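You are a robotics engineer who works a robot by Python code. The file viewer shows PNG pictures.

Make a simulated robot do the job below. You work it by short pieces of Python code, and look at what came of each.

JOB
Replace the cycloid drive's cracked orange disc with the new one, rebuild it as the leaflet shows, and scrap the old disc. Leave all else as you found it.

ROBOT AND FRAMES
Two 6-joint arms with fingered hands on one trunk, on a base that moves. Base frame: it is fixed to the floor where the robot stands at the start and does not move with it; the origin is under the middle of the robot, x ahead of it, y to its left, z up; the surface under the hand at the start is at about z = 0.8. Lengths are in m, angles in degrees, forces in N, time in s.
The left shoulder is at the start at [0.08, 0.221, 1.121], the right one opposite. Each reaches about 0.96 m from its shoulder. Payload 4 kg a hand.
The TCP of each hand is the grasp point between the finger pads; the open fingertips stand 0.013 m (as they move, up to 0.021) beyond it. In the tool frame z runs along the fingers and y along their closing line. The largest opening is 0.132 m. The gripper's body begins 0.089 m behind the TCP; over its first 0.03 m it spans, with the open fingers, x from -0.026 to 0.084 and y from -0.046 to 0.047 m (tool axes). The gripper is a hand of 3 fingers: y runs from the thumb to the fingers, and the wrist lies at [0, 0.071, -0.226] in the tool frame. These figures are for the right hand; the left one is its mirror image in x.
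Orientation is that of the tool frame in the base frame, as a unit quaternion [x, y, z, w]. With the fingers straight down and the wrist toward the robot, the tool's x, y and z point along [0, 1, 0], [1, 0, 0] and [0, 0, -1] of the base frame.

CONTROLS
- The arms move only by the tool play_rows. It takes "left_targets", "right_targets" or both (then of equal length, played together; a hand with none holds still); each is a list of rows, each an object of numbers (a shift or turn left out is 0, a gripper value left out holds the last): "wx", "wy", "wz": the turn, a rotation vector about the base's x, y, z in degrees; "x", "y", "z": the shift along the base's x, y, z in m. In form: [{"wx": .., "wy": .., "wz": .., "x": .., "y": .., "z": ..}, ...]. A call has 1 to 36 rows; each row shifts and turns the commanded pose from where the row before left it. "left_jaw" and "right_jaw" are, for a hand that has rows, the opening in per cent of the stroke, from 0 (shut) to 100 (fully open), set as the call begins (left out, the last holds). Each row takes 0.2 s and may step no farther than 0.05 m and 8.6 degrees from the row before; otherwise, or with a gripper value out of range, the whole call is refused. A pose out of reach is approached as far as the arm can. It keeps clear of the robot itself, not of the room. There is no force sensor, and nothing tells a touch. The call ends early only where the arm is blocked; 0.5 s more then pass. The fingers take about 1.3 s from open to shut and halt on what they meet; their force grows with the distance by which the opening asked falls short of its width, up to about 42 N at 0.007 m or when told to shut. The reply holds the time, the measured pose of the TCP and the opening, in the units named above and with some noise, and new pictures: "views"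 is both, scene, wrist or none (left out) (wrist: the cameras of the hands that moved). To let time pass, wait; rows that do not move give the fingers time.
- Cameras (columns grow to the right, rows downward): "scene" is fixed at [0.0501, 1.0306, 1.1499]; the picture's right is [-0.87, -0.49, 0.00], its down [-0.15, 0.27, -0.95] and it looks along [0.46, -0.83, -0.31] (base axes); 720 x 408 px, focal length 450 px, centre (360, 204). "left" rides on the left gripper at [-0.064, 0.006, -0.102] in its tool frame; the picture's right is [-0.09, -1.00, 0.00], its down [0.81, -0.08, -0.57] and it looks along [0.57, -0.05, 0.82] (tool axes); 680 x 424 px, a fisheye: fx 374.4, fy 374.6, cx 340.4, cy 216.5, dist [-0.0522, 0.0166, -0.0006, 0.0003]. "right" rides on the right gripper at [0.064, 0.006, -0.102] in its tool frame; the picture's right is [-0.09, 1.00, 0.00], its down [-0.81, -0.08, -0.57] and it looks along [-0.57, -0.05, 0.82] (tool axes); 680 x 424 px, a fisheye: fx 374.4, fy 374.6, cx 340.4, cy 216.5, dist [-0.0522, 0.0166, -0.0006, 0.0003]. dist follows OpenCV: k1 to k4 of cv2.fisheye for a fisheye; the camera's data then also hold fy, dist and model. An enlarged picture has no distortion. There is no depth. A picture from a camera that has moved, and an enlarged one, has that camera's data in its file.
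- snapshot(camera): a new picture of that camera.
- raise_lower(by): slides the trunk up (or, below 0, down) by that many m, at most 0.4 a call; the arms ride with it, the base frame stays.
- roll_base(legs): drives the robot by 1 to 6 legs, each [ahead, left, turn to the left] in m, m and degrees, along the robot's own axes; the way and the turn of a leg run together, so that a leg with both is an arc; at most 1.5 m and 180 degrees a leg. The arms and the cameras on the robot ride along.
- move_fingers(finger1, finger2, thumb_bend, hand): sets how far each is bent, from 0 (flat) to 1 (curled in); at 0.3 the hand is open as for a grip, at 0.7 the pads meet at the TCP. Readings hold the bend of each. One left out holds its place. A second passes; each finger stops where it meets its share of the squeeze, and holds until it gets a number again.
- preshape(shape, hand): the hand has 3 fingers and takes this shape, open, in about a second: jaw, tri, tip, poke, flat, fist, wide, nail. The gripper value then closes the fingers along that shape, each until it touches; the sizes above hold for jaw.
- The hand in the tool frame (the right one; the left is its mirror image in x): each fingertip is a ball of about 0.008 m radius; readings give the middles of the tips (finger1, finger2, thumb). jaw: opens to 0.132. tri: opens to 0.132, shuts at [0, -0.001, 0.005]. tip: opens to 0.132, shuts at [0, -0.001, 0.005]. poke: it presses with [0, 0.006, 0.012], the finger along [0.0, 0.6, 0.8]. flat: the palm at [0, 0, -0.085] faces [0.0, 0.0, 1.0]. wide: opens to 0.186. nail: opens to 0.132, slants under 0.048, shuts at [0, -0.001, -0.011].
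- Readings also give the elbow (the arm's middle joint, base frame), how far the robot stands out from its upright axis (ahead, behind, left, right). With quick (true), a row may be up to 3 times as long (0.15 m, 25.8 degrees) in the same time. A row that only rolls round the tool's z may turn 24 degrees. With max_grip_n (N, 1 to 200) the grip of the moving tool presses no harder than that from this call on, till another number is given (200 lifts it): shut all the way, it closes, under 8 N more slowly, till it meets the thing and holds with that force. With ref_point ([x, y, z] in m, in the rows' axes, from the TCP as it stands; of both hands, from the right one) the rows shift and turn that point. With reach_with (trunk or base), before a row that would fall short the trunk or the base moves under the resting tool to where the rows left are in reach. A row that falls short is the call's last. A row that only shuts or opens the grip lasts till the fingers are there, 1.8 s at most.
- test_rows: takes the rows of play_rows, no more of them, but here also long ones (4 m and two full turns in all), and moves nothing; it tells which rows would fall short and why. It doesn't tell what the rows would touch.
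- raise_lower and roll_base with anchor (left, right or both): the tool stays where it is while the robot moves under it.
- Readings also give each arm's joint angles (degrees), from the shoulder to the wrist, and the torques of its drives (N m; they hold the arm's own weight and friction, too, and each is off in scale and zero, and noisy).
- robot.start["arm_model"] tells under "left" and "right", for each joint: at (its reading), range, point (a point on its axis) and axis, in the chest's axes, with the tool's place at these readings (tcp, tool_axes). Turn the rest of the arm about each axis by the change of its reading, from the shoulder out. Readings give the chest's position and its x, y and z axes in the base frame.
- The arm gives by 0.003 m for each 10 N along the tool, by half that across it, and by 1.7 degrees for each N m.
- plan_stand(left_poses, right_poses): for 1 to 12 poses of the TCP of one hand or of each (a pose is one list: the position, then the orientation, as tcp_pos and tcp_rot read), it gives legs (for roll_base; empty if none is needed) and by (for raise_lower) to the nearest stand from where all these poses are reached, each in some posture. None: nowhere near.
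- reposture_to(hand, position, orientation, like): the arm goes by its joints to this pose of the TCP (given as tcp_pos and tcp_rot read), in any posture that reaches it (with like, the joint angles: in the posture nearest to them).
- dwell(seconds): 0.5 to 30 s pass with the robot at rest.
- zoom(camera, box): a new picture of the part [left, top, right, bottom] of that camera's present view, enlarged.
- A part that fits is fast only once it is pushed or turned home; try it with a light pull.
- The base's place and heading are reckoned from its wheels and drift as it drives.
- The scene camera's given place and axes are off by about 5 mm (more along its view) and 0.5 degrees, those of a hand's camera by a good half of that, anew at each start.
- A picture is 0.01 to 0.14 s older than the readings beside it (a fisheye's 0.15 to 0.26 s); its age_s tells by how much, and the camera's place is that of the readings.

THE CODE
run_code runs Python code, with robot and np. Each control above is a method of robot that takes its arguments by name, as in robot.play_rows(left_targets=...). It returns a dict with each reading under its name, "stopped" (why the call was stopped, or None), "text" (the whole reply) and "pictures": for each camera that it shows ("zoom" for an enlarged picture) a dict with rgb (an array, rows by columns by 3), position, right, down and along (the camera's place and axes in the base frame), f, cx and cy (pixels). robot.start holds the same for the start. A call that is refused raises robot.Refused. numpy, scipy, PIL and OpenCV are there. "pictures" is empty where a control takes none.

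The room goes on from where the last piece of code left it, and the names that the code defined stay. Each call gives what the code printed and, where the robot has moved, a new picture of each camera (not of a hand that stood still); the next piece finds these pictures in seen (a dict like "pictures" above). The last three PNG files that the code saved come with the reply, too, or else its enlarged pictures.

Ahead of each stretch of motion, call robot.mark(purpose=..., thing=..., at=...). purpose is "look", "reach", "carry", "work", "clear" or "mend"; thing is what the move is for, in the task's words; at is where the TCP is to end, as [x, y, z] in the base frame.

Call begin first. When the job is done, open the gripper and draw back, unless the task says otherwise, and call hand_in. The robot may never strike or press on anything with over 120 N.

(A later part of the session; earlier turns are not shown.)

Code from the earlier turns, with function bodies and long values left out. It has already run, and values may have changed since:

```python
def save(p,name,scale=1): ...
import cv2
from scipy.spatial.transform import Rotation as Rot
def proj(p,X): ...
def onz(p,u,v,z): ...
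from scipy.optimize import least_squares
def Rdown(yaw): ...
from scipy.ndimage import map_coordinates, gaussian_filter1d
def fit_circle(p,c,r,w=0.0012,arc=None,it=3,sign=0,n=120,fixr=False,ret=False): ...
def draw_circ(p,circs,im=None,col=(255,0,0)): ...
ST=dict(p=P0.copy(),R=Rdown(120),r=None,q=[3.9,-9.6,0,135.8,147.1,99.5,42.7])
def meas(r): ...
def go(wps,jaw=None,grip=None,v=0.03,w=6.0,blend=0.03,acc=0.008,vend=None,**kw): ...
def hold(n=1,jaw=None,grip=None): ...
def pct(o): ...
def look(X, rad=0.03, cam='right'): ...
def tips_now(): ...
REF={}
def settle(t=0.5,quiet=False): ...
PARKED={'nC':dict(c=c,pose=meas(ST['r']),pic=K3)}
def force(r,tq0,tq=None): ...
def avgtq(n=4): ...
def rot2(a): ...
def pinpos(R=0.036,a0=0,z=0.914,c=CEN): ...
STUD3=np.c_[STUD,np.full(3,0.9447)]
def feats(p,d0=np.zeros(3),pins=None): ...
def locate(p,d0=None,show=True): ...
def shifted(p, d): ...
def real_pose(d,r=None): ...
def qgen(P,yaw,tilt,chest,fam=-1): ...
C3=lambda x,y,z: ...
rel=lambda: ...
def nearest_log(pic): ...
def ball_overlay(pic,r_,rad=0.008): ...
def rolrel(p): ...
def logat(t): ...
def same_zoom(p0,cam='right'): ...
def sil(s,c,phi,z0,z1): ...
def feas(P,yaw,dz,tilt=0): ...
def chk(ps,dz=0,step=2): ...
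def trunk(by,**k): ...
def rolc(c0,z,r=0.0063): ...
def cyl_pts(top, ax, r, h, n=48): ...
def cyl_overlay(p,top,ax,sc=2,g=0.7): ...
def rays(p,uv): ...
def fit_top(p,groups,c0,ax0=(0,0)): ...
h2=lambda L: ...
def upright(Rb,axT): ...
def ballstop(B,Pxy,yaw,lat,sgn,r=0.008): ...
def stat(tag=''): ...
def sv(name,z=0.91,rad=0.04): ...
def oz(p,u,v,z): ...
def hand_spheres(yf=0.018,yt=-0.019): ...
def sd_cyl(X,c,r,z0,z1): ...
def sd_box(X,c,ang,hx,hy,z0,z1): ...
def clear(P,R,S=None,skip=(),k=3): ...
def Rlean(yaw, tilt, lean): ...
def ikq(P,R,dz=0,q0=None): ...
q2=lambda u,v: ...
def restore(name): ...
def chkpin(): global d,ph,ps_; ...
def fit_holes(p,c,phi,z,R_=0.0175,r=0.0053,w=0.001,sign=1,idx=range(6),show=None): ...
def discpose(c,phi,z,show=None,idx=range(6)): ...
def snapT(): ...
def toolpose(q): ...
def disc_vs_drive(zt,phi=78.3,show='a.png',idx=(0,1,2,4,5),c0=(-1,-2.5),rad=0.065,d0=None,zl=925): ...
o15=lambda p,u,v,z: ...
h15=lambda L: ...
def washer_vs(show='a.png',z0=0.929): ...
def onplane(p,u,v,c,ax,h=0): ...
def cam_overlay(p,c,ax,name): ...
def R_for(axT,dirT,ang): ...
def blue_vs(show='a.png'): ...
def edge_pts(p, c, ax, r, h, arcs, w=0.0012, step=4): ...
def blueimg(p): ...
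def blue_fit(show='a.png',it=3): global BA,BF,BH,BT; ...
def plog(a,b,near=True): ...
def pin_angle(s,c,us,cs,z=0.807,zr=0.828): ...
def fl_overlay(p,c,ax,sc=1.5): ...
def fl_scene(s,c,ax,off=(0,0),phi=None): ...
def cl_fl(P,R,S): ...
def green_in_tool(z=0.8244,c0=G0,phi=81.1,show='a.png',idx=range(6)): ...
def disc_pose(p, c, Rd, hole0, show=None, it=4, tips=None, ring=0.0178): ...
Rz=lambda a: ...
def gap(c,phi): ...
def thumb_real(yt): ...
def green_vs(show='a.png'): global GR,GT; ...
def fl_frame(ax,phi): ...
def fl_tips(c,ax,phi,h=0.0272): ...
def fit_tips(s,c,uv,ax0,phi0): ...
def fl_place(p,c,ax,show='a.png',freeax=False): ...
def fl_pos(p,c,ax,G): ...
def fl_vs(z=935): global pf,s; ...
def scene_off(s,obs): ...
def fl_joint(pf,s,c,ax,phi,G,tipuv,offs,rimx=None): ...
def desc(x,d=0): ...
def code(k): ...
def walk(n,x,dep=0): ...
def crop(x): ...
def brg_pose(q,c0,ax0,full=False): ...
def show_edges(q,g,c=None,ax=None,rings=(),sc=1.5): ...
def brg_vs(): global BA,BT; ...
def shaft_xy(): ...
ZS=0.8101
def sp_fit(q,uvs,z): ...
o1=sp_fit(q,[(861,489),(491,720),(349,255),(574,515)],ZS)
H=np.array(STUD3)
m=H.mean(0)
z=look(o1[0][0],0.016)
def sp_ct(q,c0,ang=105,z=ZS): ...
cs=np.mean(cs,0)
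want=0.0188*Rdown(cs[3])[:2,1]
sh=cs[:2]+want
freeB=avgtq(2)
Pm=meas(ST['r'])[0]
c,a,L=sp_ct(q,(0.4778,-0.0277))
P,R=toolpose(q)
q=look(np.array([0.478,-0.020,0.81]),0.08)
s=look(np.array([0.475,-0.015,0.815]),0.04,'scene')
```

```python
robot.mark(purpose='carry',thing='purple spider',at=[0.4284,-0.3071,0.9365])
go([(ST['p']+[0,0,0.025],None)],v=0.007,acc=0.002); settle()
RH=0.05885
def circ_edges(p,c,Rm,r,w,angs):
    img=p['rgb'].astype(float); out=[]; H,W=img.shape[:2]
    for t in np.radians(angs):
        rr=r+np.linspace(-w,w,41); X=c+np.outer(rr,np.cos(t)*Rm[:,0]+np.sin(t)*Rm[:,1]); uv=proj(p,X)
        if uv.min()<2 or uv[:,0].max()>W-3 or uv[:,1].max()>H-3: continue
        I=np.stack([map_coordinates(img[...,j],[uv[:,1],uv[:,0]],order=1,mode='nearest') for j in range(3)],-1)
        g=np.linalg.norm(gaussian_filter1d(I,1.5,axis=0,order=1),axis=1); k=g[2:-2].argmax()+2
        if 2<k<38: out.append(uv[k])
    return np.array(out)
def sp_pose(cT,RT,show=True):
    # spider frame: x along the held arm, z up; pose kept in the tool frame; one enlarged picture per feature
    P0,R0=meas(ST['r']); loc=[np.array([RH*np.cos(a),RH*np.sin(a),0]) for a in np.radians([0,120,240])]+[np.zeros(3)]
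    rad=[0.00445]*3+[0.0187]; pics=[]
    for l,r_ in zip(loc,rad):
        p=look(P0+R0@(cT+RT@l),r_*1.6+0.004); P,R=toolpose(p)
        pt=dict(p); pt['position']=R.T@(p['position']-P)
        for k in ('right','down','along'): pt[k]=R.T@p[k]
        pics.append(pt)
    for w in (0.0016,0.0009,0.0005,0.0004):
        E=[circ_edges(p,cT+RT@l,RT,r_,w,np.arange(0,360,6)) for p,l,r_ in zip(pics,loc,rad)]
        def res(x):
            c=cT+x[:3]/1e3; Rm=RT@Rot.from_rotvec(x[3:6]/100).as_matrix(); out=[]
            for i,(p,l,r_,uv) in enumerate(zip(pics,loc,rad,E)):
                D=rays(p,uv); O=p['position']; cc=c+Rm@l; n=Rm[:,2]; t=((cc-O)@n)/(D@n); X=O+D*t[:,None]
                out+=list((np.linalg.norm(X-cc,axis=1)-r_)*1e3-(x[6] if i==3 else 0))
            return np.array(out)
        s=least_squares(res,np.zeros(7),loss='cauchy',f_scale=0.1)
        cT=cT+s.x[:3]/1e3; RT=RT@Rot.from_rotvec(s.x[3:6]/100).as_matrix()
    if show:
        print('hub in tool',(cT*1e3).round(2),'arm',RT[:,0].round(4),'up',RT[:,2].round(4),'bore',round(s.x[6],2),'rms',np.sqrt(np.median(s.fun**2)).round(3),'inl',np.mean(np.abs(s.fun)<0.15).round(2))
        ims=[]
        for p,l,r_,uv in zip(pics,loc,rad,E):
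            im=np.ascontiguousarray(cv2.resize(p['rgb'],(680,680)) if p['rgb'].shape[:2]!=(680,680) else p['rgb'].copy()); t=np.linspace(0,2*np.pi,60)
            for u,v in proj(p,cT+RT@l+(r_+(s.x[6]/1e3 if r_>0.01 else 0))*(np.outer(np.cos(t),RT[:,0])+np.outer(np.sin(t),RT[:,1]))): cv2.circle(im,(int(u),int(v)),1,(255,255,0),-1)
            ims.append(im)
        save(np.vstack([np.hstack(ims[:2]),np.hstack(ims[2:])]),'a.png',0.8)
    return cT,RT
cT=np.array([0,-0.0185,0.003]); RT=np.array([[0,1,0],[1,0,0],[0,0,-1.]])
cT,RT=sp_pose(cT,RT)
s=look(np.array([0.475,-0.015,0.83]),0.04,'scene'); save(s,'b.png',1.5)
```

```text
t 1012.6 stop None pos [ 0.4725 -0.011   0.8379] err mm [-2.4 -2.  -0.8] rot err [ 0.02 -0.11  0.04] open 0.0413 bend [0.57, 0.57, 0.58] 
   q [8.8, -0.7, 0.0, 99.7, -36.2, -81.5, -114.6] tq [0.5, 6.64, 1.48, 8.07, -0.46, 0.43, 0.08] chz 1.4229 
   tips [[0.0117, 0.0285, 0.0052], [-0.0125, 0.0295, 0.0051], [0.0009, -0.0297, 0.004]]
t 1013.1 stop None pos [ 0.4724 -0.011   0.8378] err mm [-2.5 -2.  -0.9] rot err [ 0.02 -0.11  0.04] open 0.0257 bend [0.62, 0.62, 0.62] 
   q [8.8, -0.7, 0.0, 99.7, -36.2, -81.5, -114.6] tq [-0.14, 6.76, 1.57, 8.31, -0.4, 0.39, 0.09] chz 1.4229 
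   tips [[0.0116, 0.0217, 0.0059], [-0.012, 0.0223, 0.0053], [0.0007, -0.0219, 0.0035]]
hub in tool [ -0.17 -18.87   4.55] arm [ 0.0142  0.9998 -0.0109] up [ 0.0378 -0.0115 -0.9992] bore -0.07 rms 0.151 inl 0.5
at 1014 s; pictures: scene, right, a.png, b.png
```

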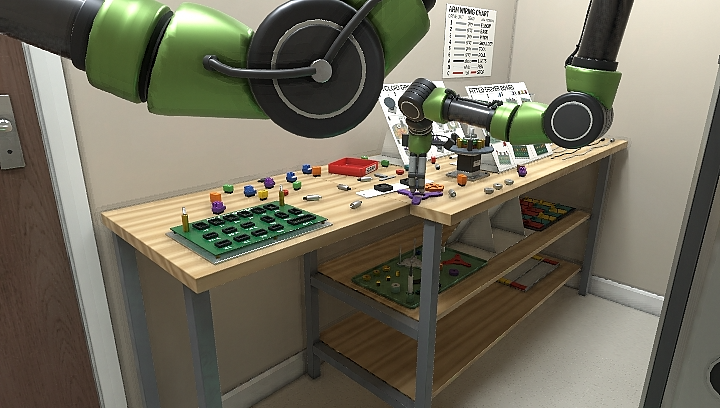

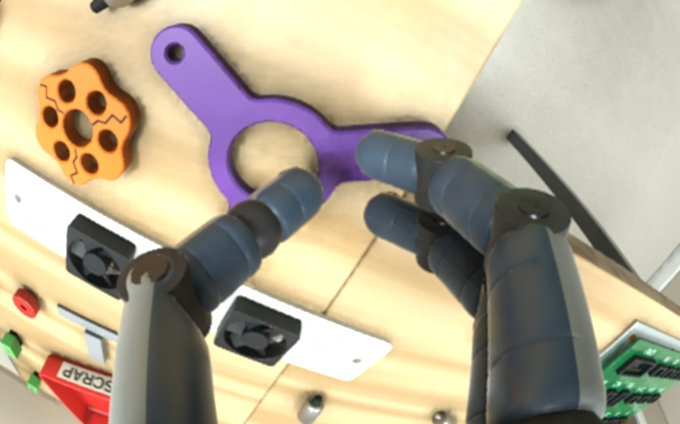

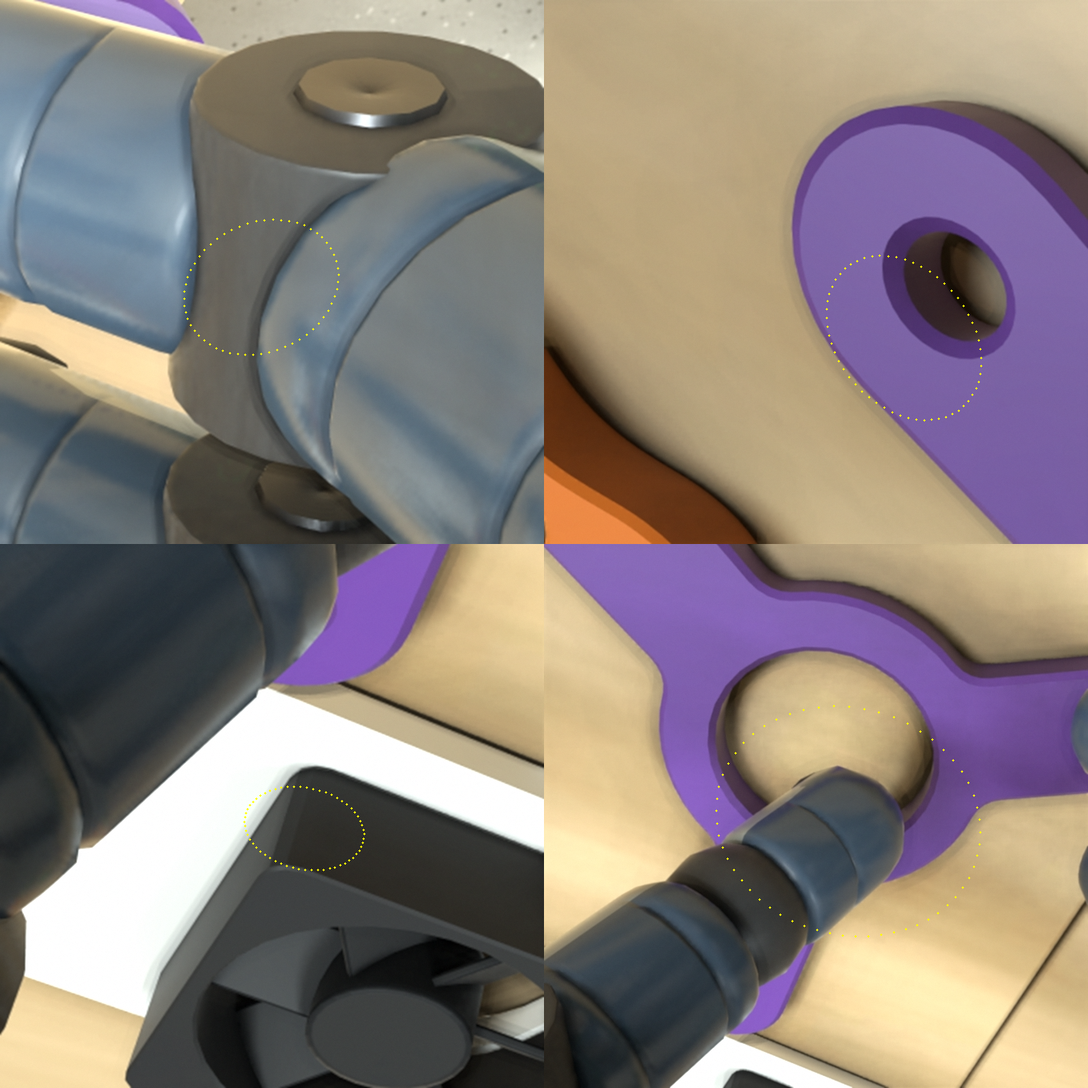

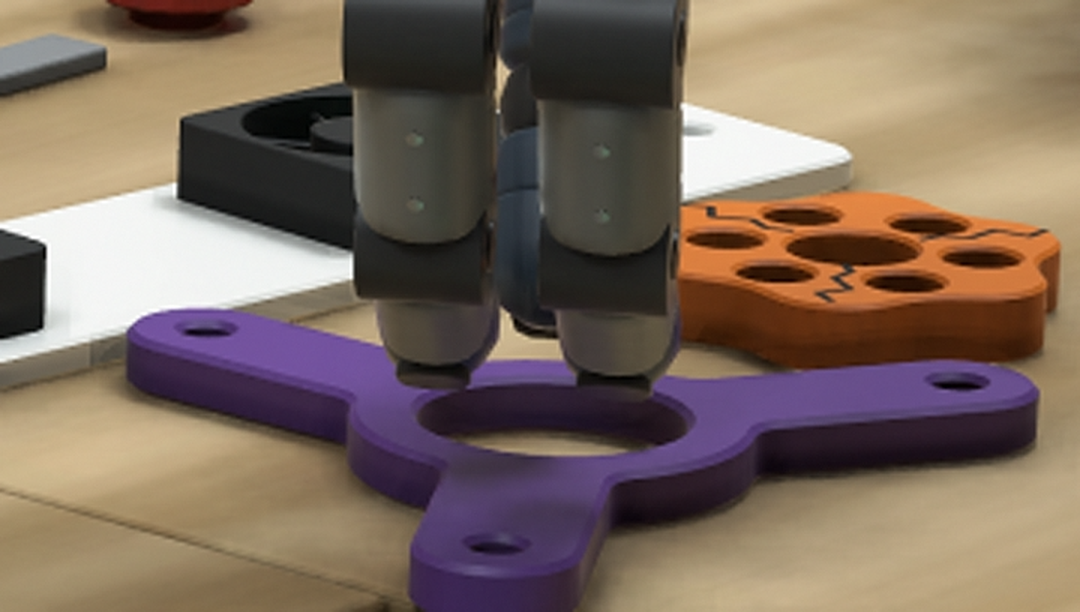

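```python
def totool(p):
    P,R=toolpose(p); pt=dict(p); pt['position']=R.T@(p['position']-P)
    for k in ('right','down','along'): pt[k]=R.T@p[k]
    return pt
def sp_outline():
    # upper edge of the side wall (1 mm under the top face), in the spider's frame
    pts=[];nrm=[]
    for a in np.radians([0,120,240]):
        e=np.array([np.cos(a),np.sin(a),0]); f=np.array([-e[1],e[0],0])
        for t in np.radians(np.arange(-90,91,10)): n=np.cos(t)*e+np.sin(t)*f; pts.append(RH*e+WA*n); nrm.append(n)
        for sg in (1,-1):
            for d in np.arange(0.029,0.057,0.003): pts.append(d*e+sg*WA*f); nrm.append(sg*f)
        for t in np.radians(np.arange(30,91,5)): n=np.cos(t)*e+np.sin(t)*f; pts.append(RHUB*n); nrm.append(n)
    return np.array(pts),np.array(nrm)
WA=0.0105; RHUB=0.0255
def warp_tool(p,z):
    pt=totool(p); xs=np.linspace(0.07,-0.07,700); ys=np.linspace(-0.075,0.075,750)
    X=np.stack([np.repeat(xs,750),np.tile(ys,700),np.full(700*750,z)],1); uv=proj(pt,X).astype(np.float32)
    return cv2.remap(p['rgb'],uv[:,0].reshape(700,750),uv[:,1].reshape(700,750),cv2.INTER_CUBIC)
A=warp_tool(REF['spider']['pic'],0.003); B=warp_tool(q,0.003)
def ov(im):
    im=im.copy(); pts,_=sp_outline()
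    for X in pts:
        xt,yt=X[1],X[0]-0.0185; cv2.circle(im,(int((yt+0.075)/0.15*749),int((0.07-xt)/0.14*699)),1,(255,255,0),-1)
    for a in np.radians([0,120,240]): cv2.circle(im,(int((RH*np.cos(a)-0.0185+0.075)/0.15*749),int((0.07-RH*np.sin(a))/0.14*699)),22,(255,255,0),1)
    return im
save(np.hstack([ov(A),ov(B)]),'a.png')
```

```text
at 1014 s; pictures: a.png
```

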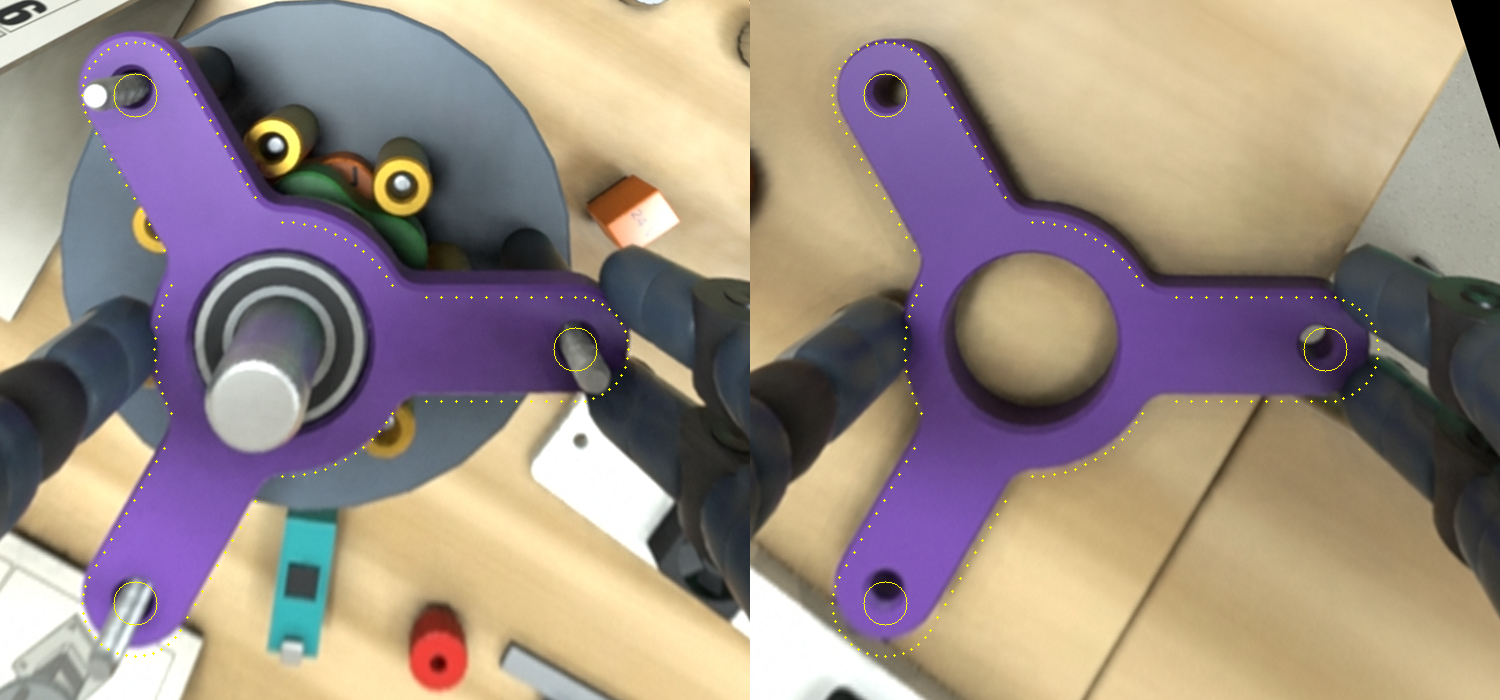

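```python
robot.mark(purpose='mend',thing='purple spider: grip it lower',at=[0.4735,-0.012,0.8115])
P=ST['p'].copy()
go([(P+[0.0005,-0.0018,-0.012],None)],jaw=pct(0.102),v=0.003,acc=0.002); settle()
def sp_bench(c0=(0.478,-0.029),a0=105):
    q=look(np.array([0.478,-0.022,0.81]),0.08); P,R=toolpose(q); z=0.8095
    for it in range(3):
        c,a,L=sp_ct(q,c0,a0,z); z=q['position'][2]-(q['position'][2]-z)*0.10193/L; c0,a0=c,a
    print('hub',c.round(4),'ang',round(a,2),'yaw',np.degrees(np.arctan2(R[1,1],R[0,1])).round(2),'in tool',(R.T@(c-P)*1e3).round(1)); return q,c,a
q,c,a=sp_bench(); save(q,'a.png',1.5); freeB=avgtq(2)
```

```text
t 1015.4 stop None pos [ 0.4725 -0.0118  0.8262] err mm [-2.9 -1.  -0.5] rot err [ 0.02 -0.11  0.04] open 0.1001 bend [0.4, 0.39, 0.4] 
   q [9.2, -0.6, 0.0, 97.8, -36.3, -79.9, -113.8] tq [0.44, 7.18, 1.43, 8.12, -0.46, 0.43, 0.1] chz 1.4229 
   tips [[0.0122, 0.0584, 0.005], [-0.012, 0.0585, 0.005], [-0.0001, -0.0599, 0.0041]]
t 1015.9 stop None pos [ 0.4727 -0.0118  0.8264] err mm [-2.7 -1.  -0.3] rot err [ 0.02 -0.11  0.04] open 0.1001 bend [0.4, 0.39, 0.4] 
   q [9.2, -0.6, 0.0, 97.8, -36.3, -79.9, -113.8] tq [-0.22, 6.78, 1.58, 8.13, -0.45, 0.38, 0.09] chz 1.4229 
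   tips [[0.0122, 0.0584, 0.005], [-0.012, 0.0585, 0.005], [-0.0001, -0.0599, 0.0041]]
hub [ 0.4788 -0.0284  0.8095] ang 105.34 yaw 105.46 in tool [ -0.5 -16.9  16.8]
at 1017 s; pictures: scene, right, a.png
```

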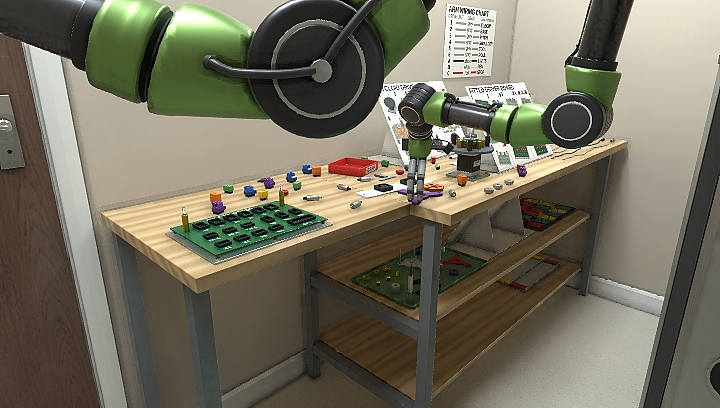

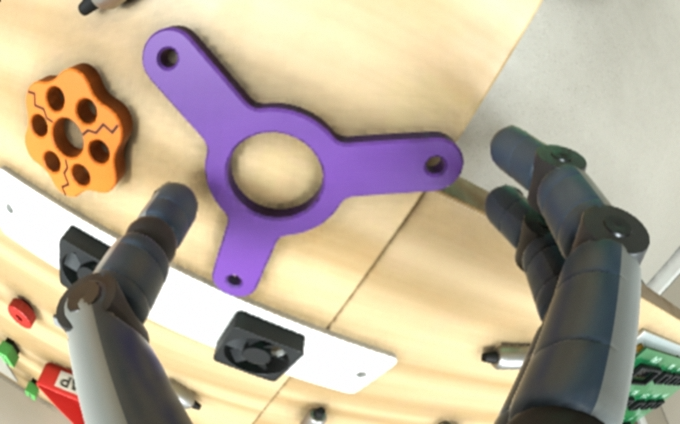

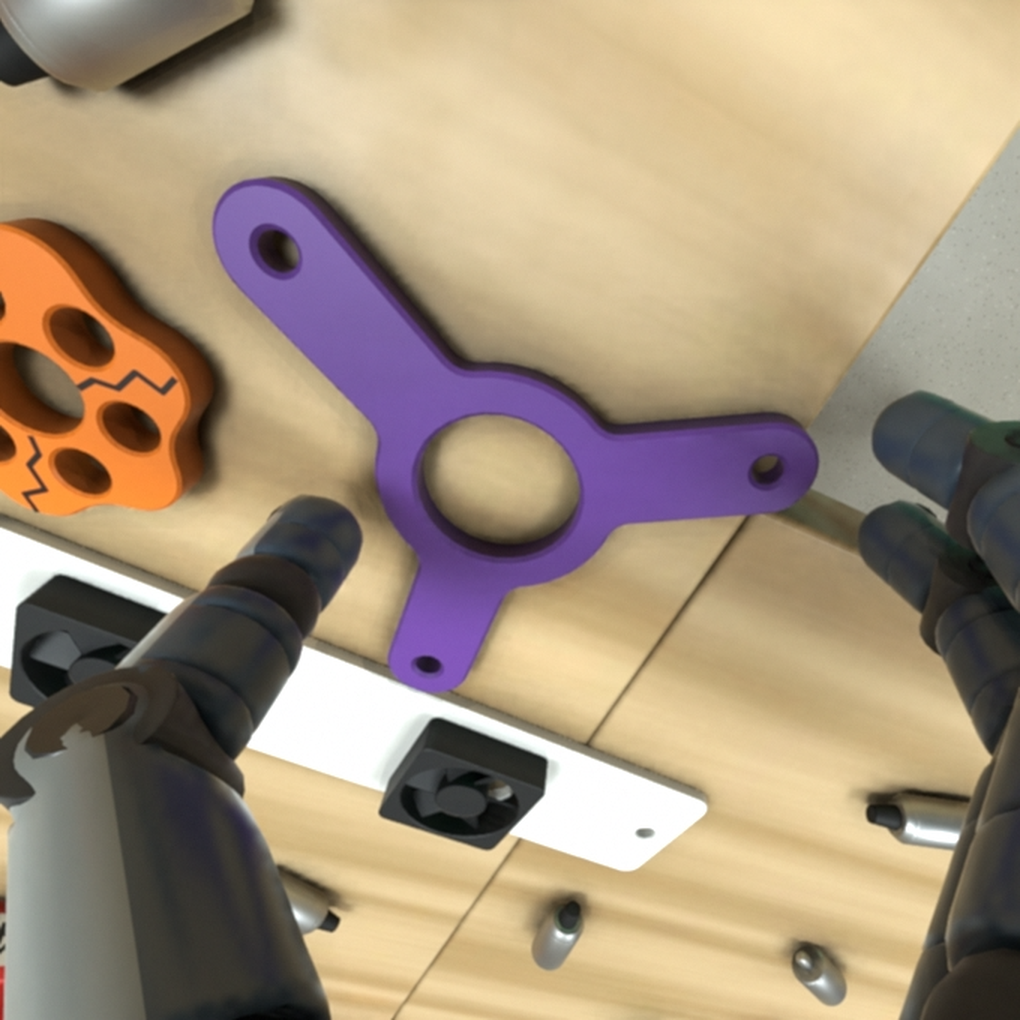

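```python
trunk(-0.0145); settle(quiet=True); print(force(ST['r'],freeB,avgtq(2)))
q,c,a=sp_bench(); save(q,'a.png',1.5)
```

```text
t 1017.9 stop None pos [ 0.4717 -0.0131  0.8115] err mm [-3.7 -2.3 -0.7] rot err [-0.1  -0.13  0.04] open 0.1002 bend [0.4, 0.39, 0.4] 
   q [9.1, -0.7, 0.0, 97.9, -36.4, -79.9, -113.8] tq [0.18, 6.17, 1.57, 8.17, -0.35, 0.44, 0.05] chz 1.4105 
   tips [[0.0122, 0.0584, 0.005], [-0.012, 0.0585, 0.005], [-0.0001, -0.0599, 0.0041]]
(array([0.3, 0. , 1.2]), array([ 0.16,  0.24, -0.04,  0.02, -0.02,  0.01]))
hub [ 0.4783 -0.0283  0.8083] ang 105.58 yaw 105.28 in tool [ -0.1 -16.8   3.3]
at 1019 s; pictures: scene, right, left, a.png
```

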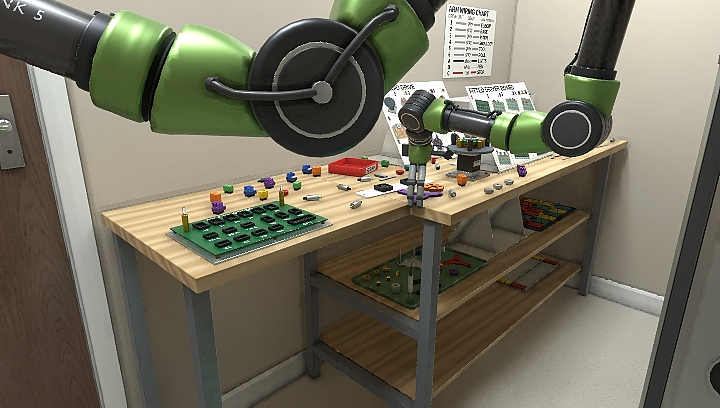

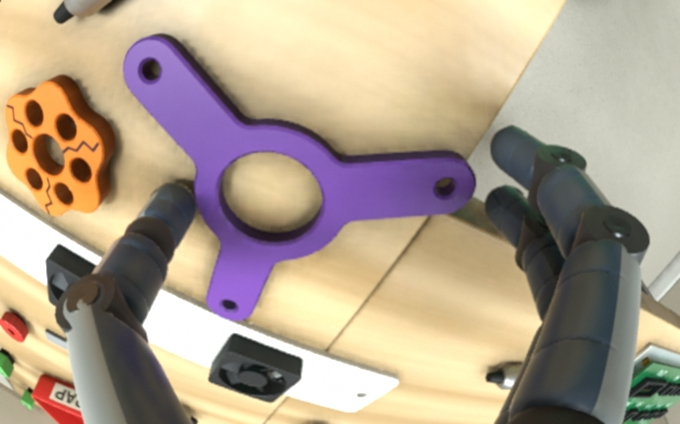

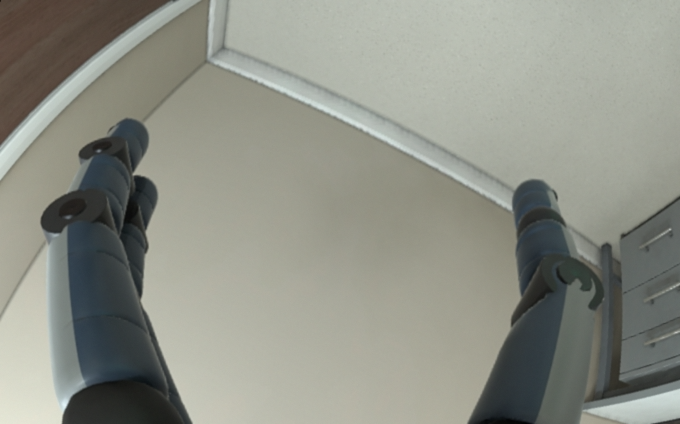

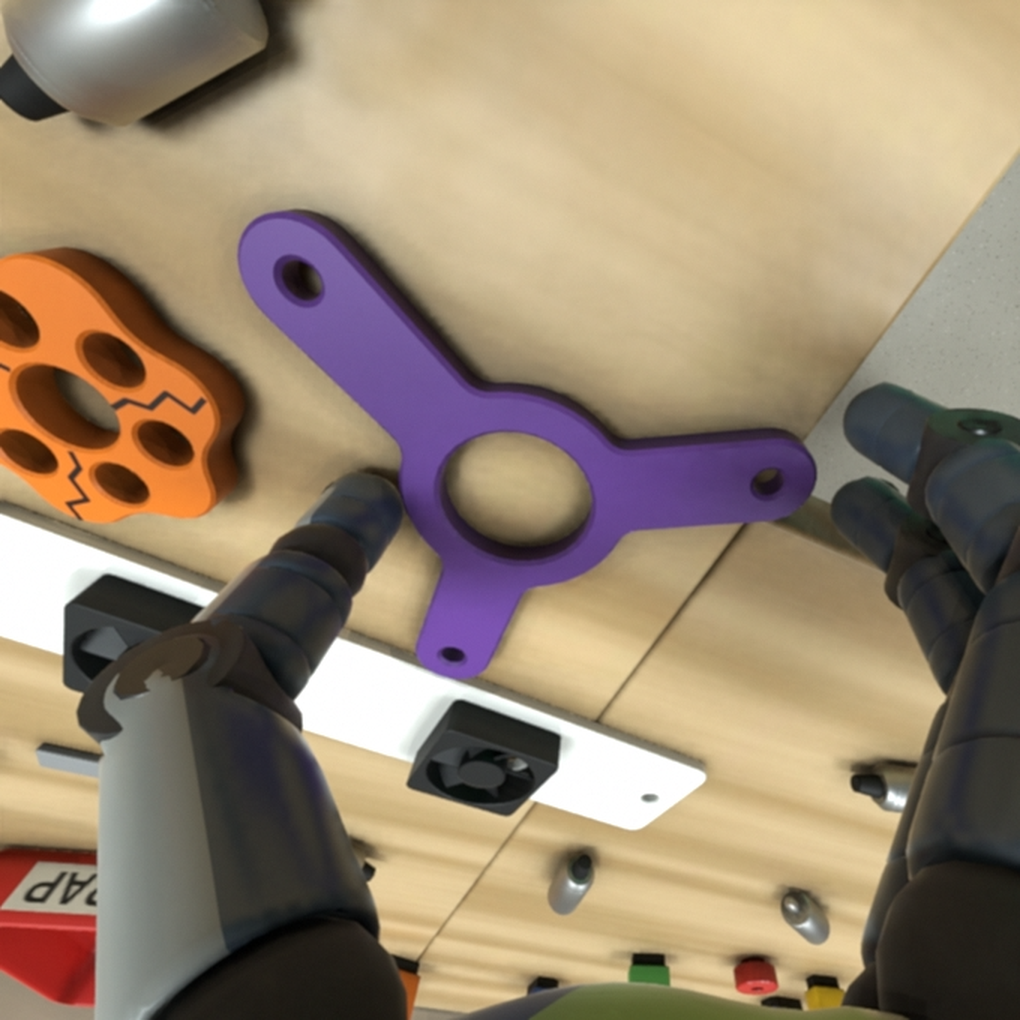

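```python
z=0.8083
for it in range(3):
    Hs=[fit_circle(q,onz(q,u/1.5,v/1.5,z),0.0044,w=0.0009,it=4) for u,v in ((766,482),(299,280))]
    L=np.linalg.norm(Hs[0][0]-Hs[1][0]); print([(h[0].round(4),round(h[1],5),h[2]) for h in Hs],L)
    z=q['position'][2]-(q['position'][2]-z)*0.10193/L
v=Hs[0][0]-Hs[1][0]; a=np.degrees(np.arctan2(v[1],v[0]))+30; c=(Hs[0][0]+Hs[1][0])/2-RH/2*np.array([np.cos(np.radians(a+60)),np.sin(np.radians(a+60)),0])
P,R=toolpose(q); print(c,a,(R.T@(c-P)*1e3).round(1))
save(ov(warp_tool(q,0.0033)),'a.png',1.3)
```

```text
[(array([0.4649, 0.0216, 0.8083]), 0.0036, 0.675), (array([ 0.4399, -0.0766,  0.8083]), 0.00445, 0.9666666666666667)] 0.10140754735331588
[(array([0.4652, 0.0219, 0.8078]), 0.00362, 0.6666666666666666), (array([ 0.44  , -0.0769,  0.8078]), 0.00447, 0.9666666666666667)] 0.1019295578560775
[(array([0.4652, 0.0219, 0.8078]), 0.00362, 0.6666666666666666), (array([ 0.44  , -0.0769,  0.8078]), 0.00447, 0.9666666666666667)] 0.10192999970182647
[ 0.4811 -0.0348  0.8078] 105.73029876969797 [ -1.  -23.8   3.8]
at 1019 s; pictures: a.png
```

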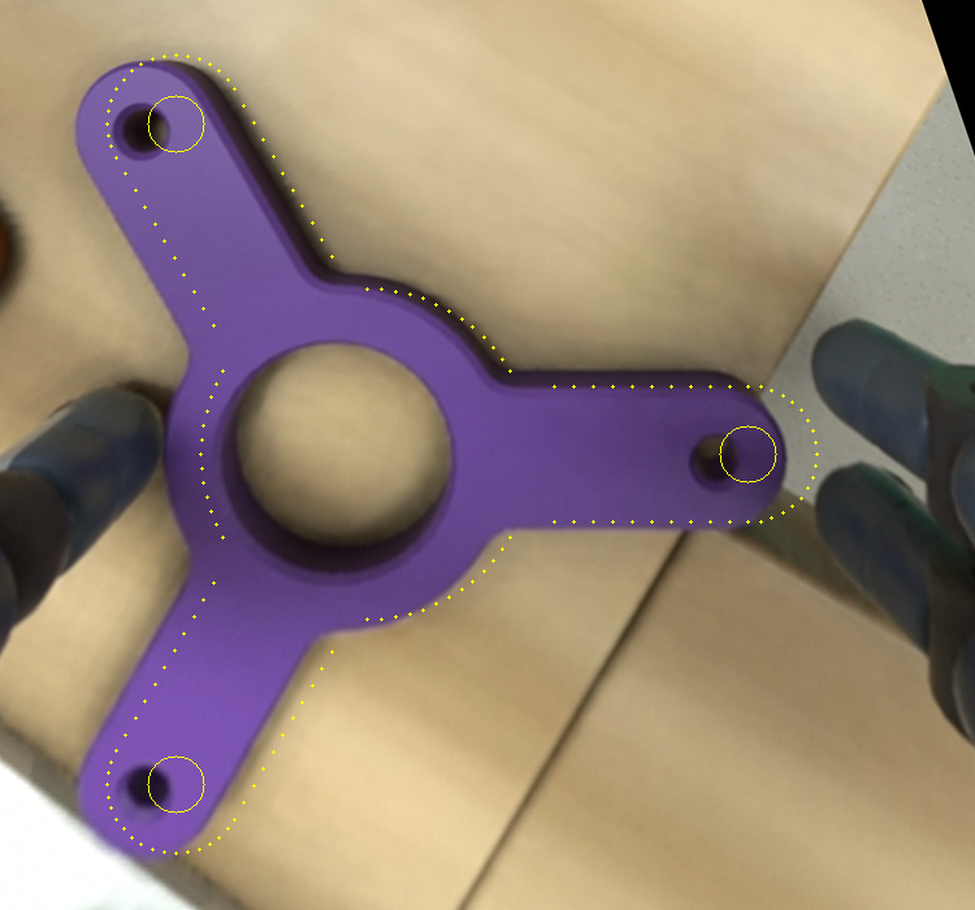

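```python
trunk(-0.0008)
hold(1,jaw=0,grip=10); settle(); print(force(ST['r'],freeB))
q=look(np.array([0.478,-0.022,0.81]),0.08); save(ov(warp_tool(q,0.003)),'a.png',1.3)
```

```text
t 1020.4 stop None pos [ 0.472  -0.0135  0.8116] err mm [-3.4 -2.7  0.2] rot err [-0.33 -0.16 -0.07] open 0.1019 bend [0.4, 0.39, 0.39] 
   q [9.1, -0.7, 0.0, 97.8, -36.6, -79.8, -113.6] tq [0.05, 6.62, 1.71, 6.48, -0.25, 0.43, 0.15] chz 1.4105 
   tips [[0.0122, 0.0584, 0.005], [-0.012, 0.0585, 0.005], [0.0001, -0.0606, 0.004]]
t 1021.6 stop None pos [ 0.4736 -0.0124  0.8132] err mm [-1.8 -1.6  1.8] rot err [-0.33 -0.16 -0.07] open 0.0881 bend [0.45, 0.45, 0.42] 
   q [9.1, -0.7, 0.0, 97.8, -36.5, -79.9, -113.7] tq [-0.12, 5.83, 1.29, 6.51, -0.06, 0.17, 0.0] chz 1.4105 
   tips [[0.0118, 0.0495, 0.005], [-0.0121, 0.0499, 0.0055], [0.0002, -0.055, 0.0039]]
t 1022.1 stop None pos [ 0.4736 -0.0122  0.8133] err mm [-1.8 -1.4  1.9] rot err [-0.33 -0.16 -0.07] open 0.0872 bend [0.45, 0.45, 0.43] 
   q [9.1, -0.6, 0.0, 97.9, -36.5, -79.9, -113.7] tq [-0.18, 5.26, 1.53, 6.69, -0.23, 0.32, 0.06] chz 1.4105 
   tips [[0.0118, 0.0495, 0.005], [-0.0121, 0.0499, 0.0055], [0.0002, -0.055, 0.0039]]
(array([0.2, 0. , 3.4]), array([-0.25,  0.05, -0.08, -0.02,  0.01, -0.02]))
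at 1022 s; pictures: scene, right, a.png
```

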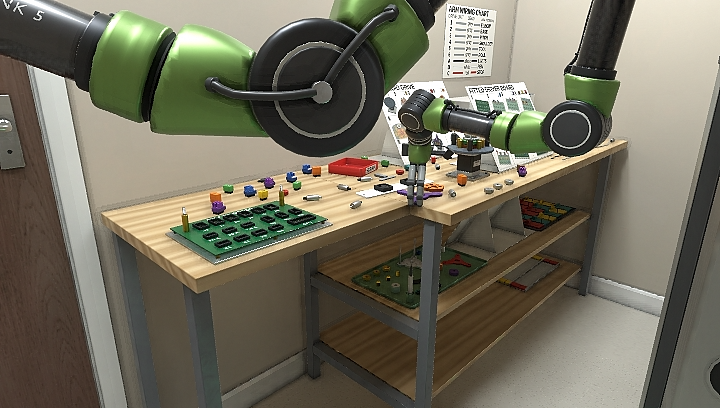

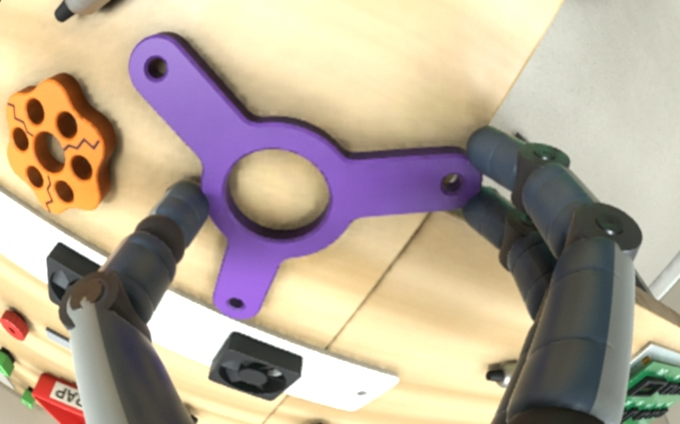

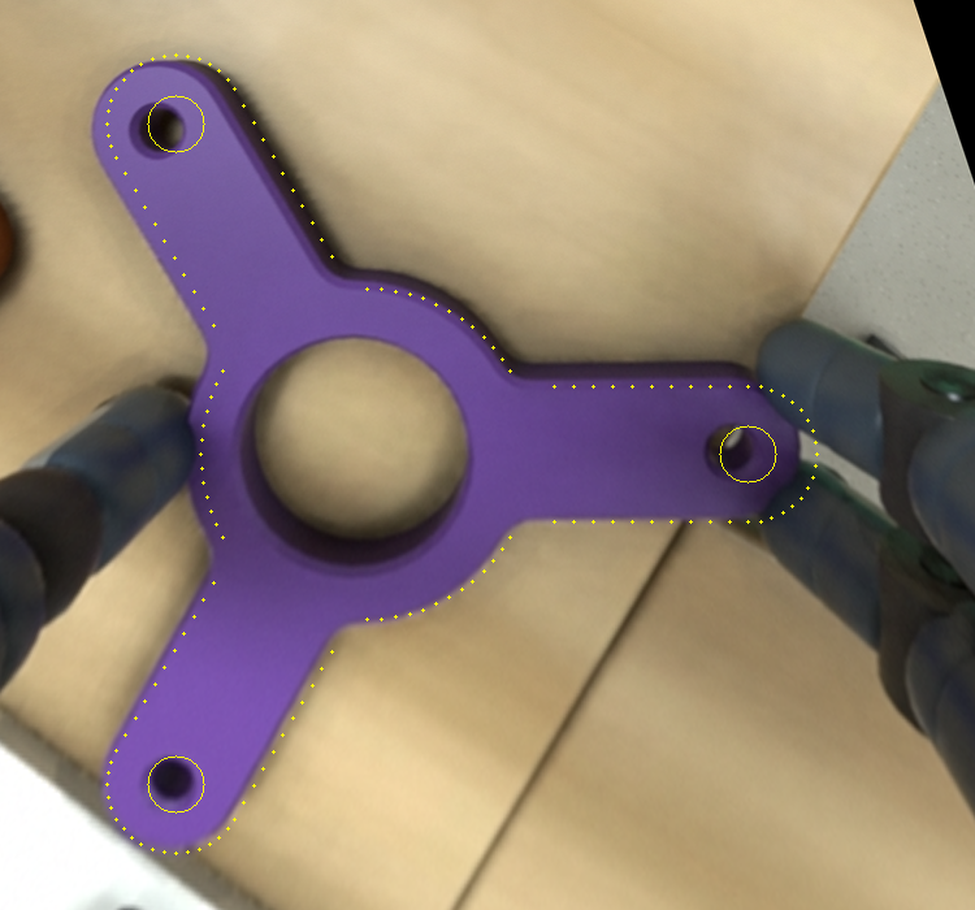

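```python
im=warp_tool(q,0.0128)
for xt,yt,_ in ST['r']['right_fingertips']:
    for r_ in (40,2): cv2.circle(im,(int((yt+0.075)/0.15*749),int((0.07-xt)/0.14*699)),r_,(255,0,0),1)
for yt in np.arange(-0.07,0.071,0.01): cv2.line(im,(int((yt+0.075)/0.15*749),0),(int((yt+0.075)/0.15*749),8),(0,0,0),1)
save(im,'a.png',1.3)
s=look(np.array([0.465,0.03,0.808]),0.02,'scene'); save((255*(s['rgb']/255.)**0.6).astype(np.uint8),'b.png',2)
z=look(tips_now()[2],0.018); save((255*(z['rgb']/255.)**0.7).astype(np.uint8),'c.png',1.2)
```

```text
at 1022 s; pictures: a.png, b.png, c.png
```

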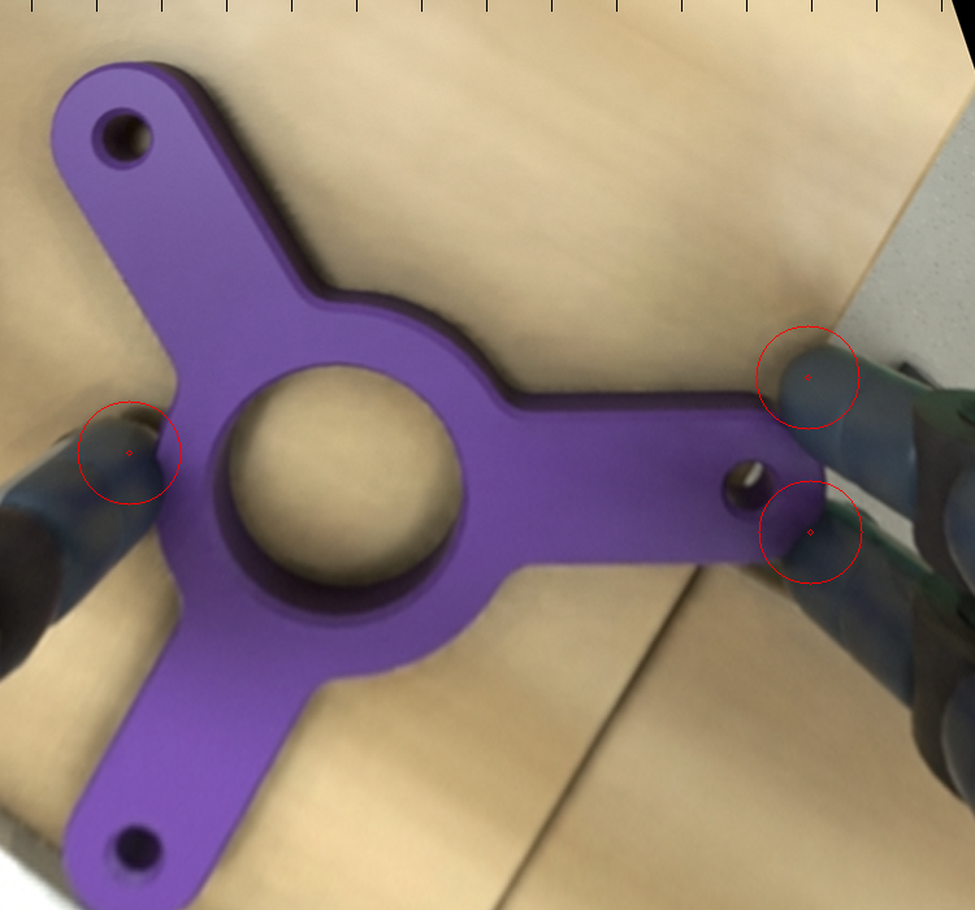

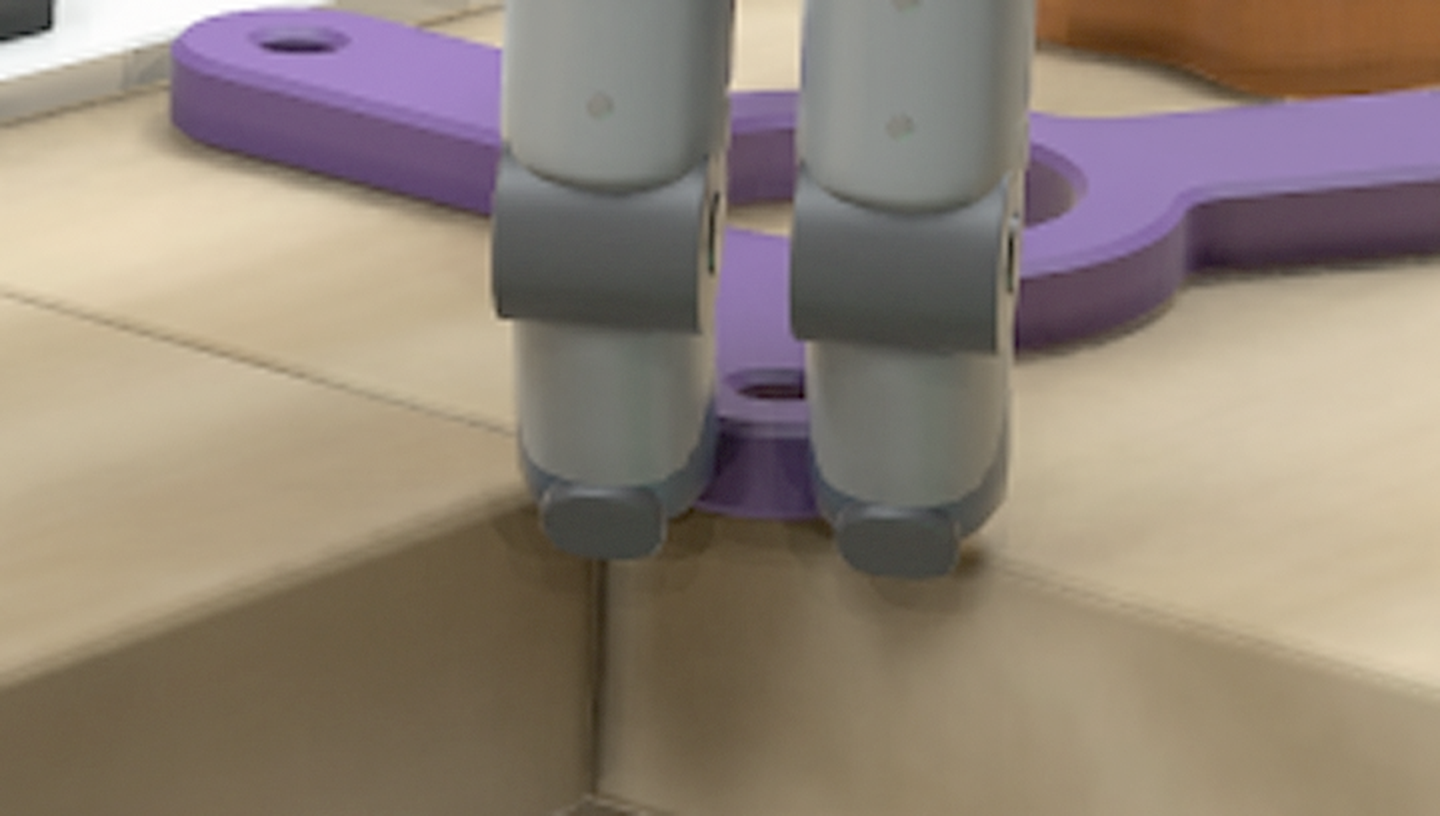

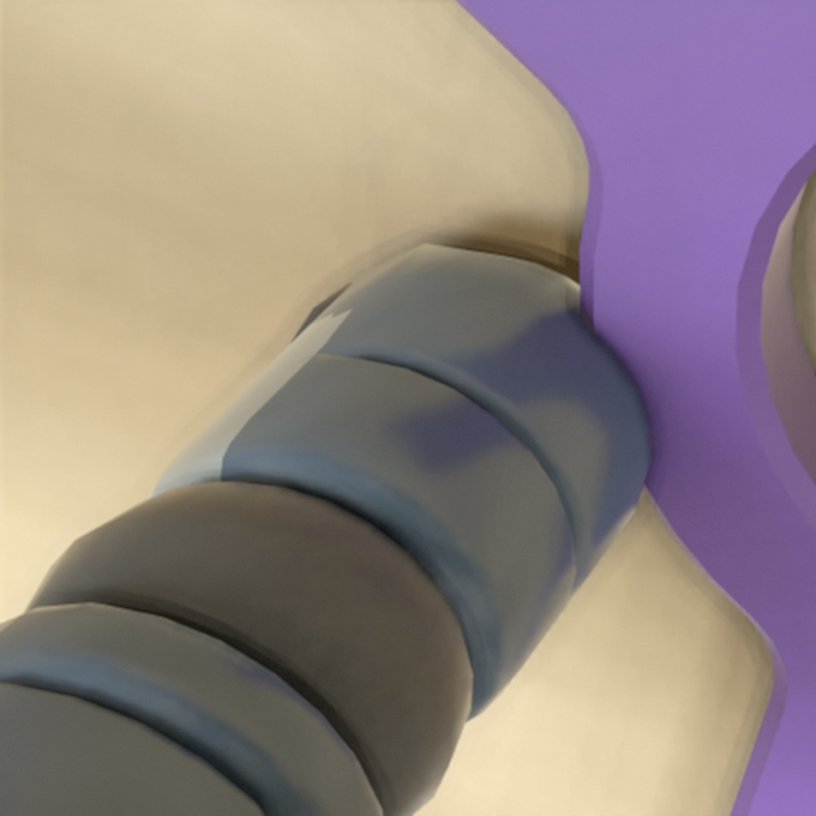

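```python
hold(1,jaw=pct(0.096))
P=ST['p'].copy()
go([(P+0.0075*ST['R'][:,1],None)],v=0.003,acc=0.002); print(force(ST['r'],freeB))
hold(1,jaw=0,grip=10); settle(); print(force(ST['r'],freeB))
q=look(meas(ST['r'])[0]+ST['R']@[0,-0.012,0.003],0.08); save(ov(warp_tool(q,0.003)),'a.png',1.3)
s=look(np.array([0.465,0.03,0.808]),0.02,'scene'); save((255*(s['rgb']/255.)**0.6).astype(np.uint8),'b.png',1.5)
```

```text
t 1023.2 stop None pos [ 0.4734 -0.012   0.8127] err mm [-2.  -1.2  1.3] rot err [-0.33 -0.16 -0.07] open 0.095 bend [0.42, 0.42, 0.4] 
   q [9.0, -0.7, 0.0, 97.8, -36.6, -79.8, -113.6] tq [0.46, 5.68, 1.92, 7.16, -0.39, 0.38, 0.18] chz 1.4105 
   tips [[0.0123, 0.0538, 0.0047], [-0.0124, 0.054, 0.0054], [0.0005, -0.0597, 0.0039]]
t 1024.6 stop None pos [ 0.4702 -0.0057  0.8124] err mm [-3.2 -2.2  1. ] rot err [-0.33 -0.16 -0.07] open 0.0968 bend [0.42, 0.42, 0.39] 
   q [8.1, -1.3, 0.0, 98.5, -36.8, -80.4, -112.9] tq [-0.06, 5.25, 1.39, 7.76, -0.14, 0.15, 0.03] chz 1.4105 
   tips [[0.0123, 0.0538, 0.0047], [-0.0124, 0.054, 0.0054], [0.0001, -0.0597, 0.0038]]
(array([ 1.2, -1.2,  0.6]), array([ 0.21, -0.42,  0.2 ,  0.02,  0.01,  0.01]))
t 1025.6 stop None pos [ 0.4701 -0.0058  0.8126] err mm [-3.3 -2.3  1.2] rot err [-0.42 -0.29  0.04] open 0.0862 bend [0.46, 0.44, 0.43] 
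   q [8.0, -1.3, 0.0, 98.5, -36.9, -80.4, -112.9] tq [-0.67, 5.33, 1.26, 6.94, -0.01, 0.13, 0.16] chz 1.4105 
   tips [[0.0117, 0.0482, 0.0049], [-0.0121, 0.0507, 0.004], [-0.0006, -0.0555, 0.004]]
t 1026.1 stop None pos [ 0.4701 -0.0057  0.8124] err mm [-3.3 -2.2  1. ] rot err [-0.42 -0.29  0.04] open 0.0845 bend [0.46, 0.44, 0.44] 
   q [8.0, -1.3, 0.0, 98.5, -36.9, -80.4, -112.9] tq [-0.2, 5.7, 1.59, 6.9, 0.03, 0.22, 0.07] chz 1.4105 
   tips [[0.0117, 0.0482, 0.0049], [-0.0121, 0.0507, 0.004], [-0.0007, -0.0543, 0.004]]
(array([ 0.5, -1.2,  2.6]), array([ 0.18,  0.41, -0.09,  0.03, -0.01, -0.01]))
at 1026 s; pictures: scene, right, a.png, b.png
```

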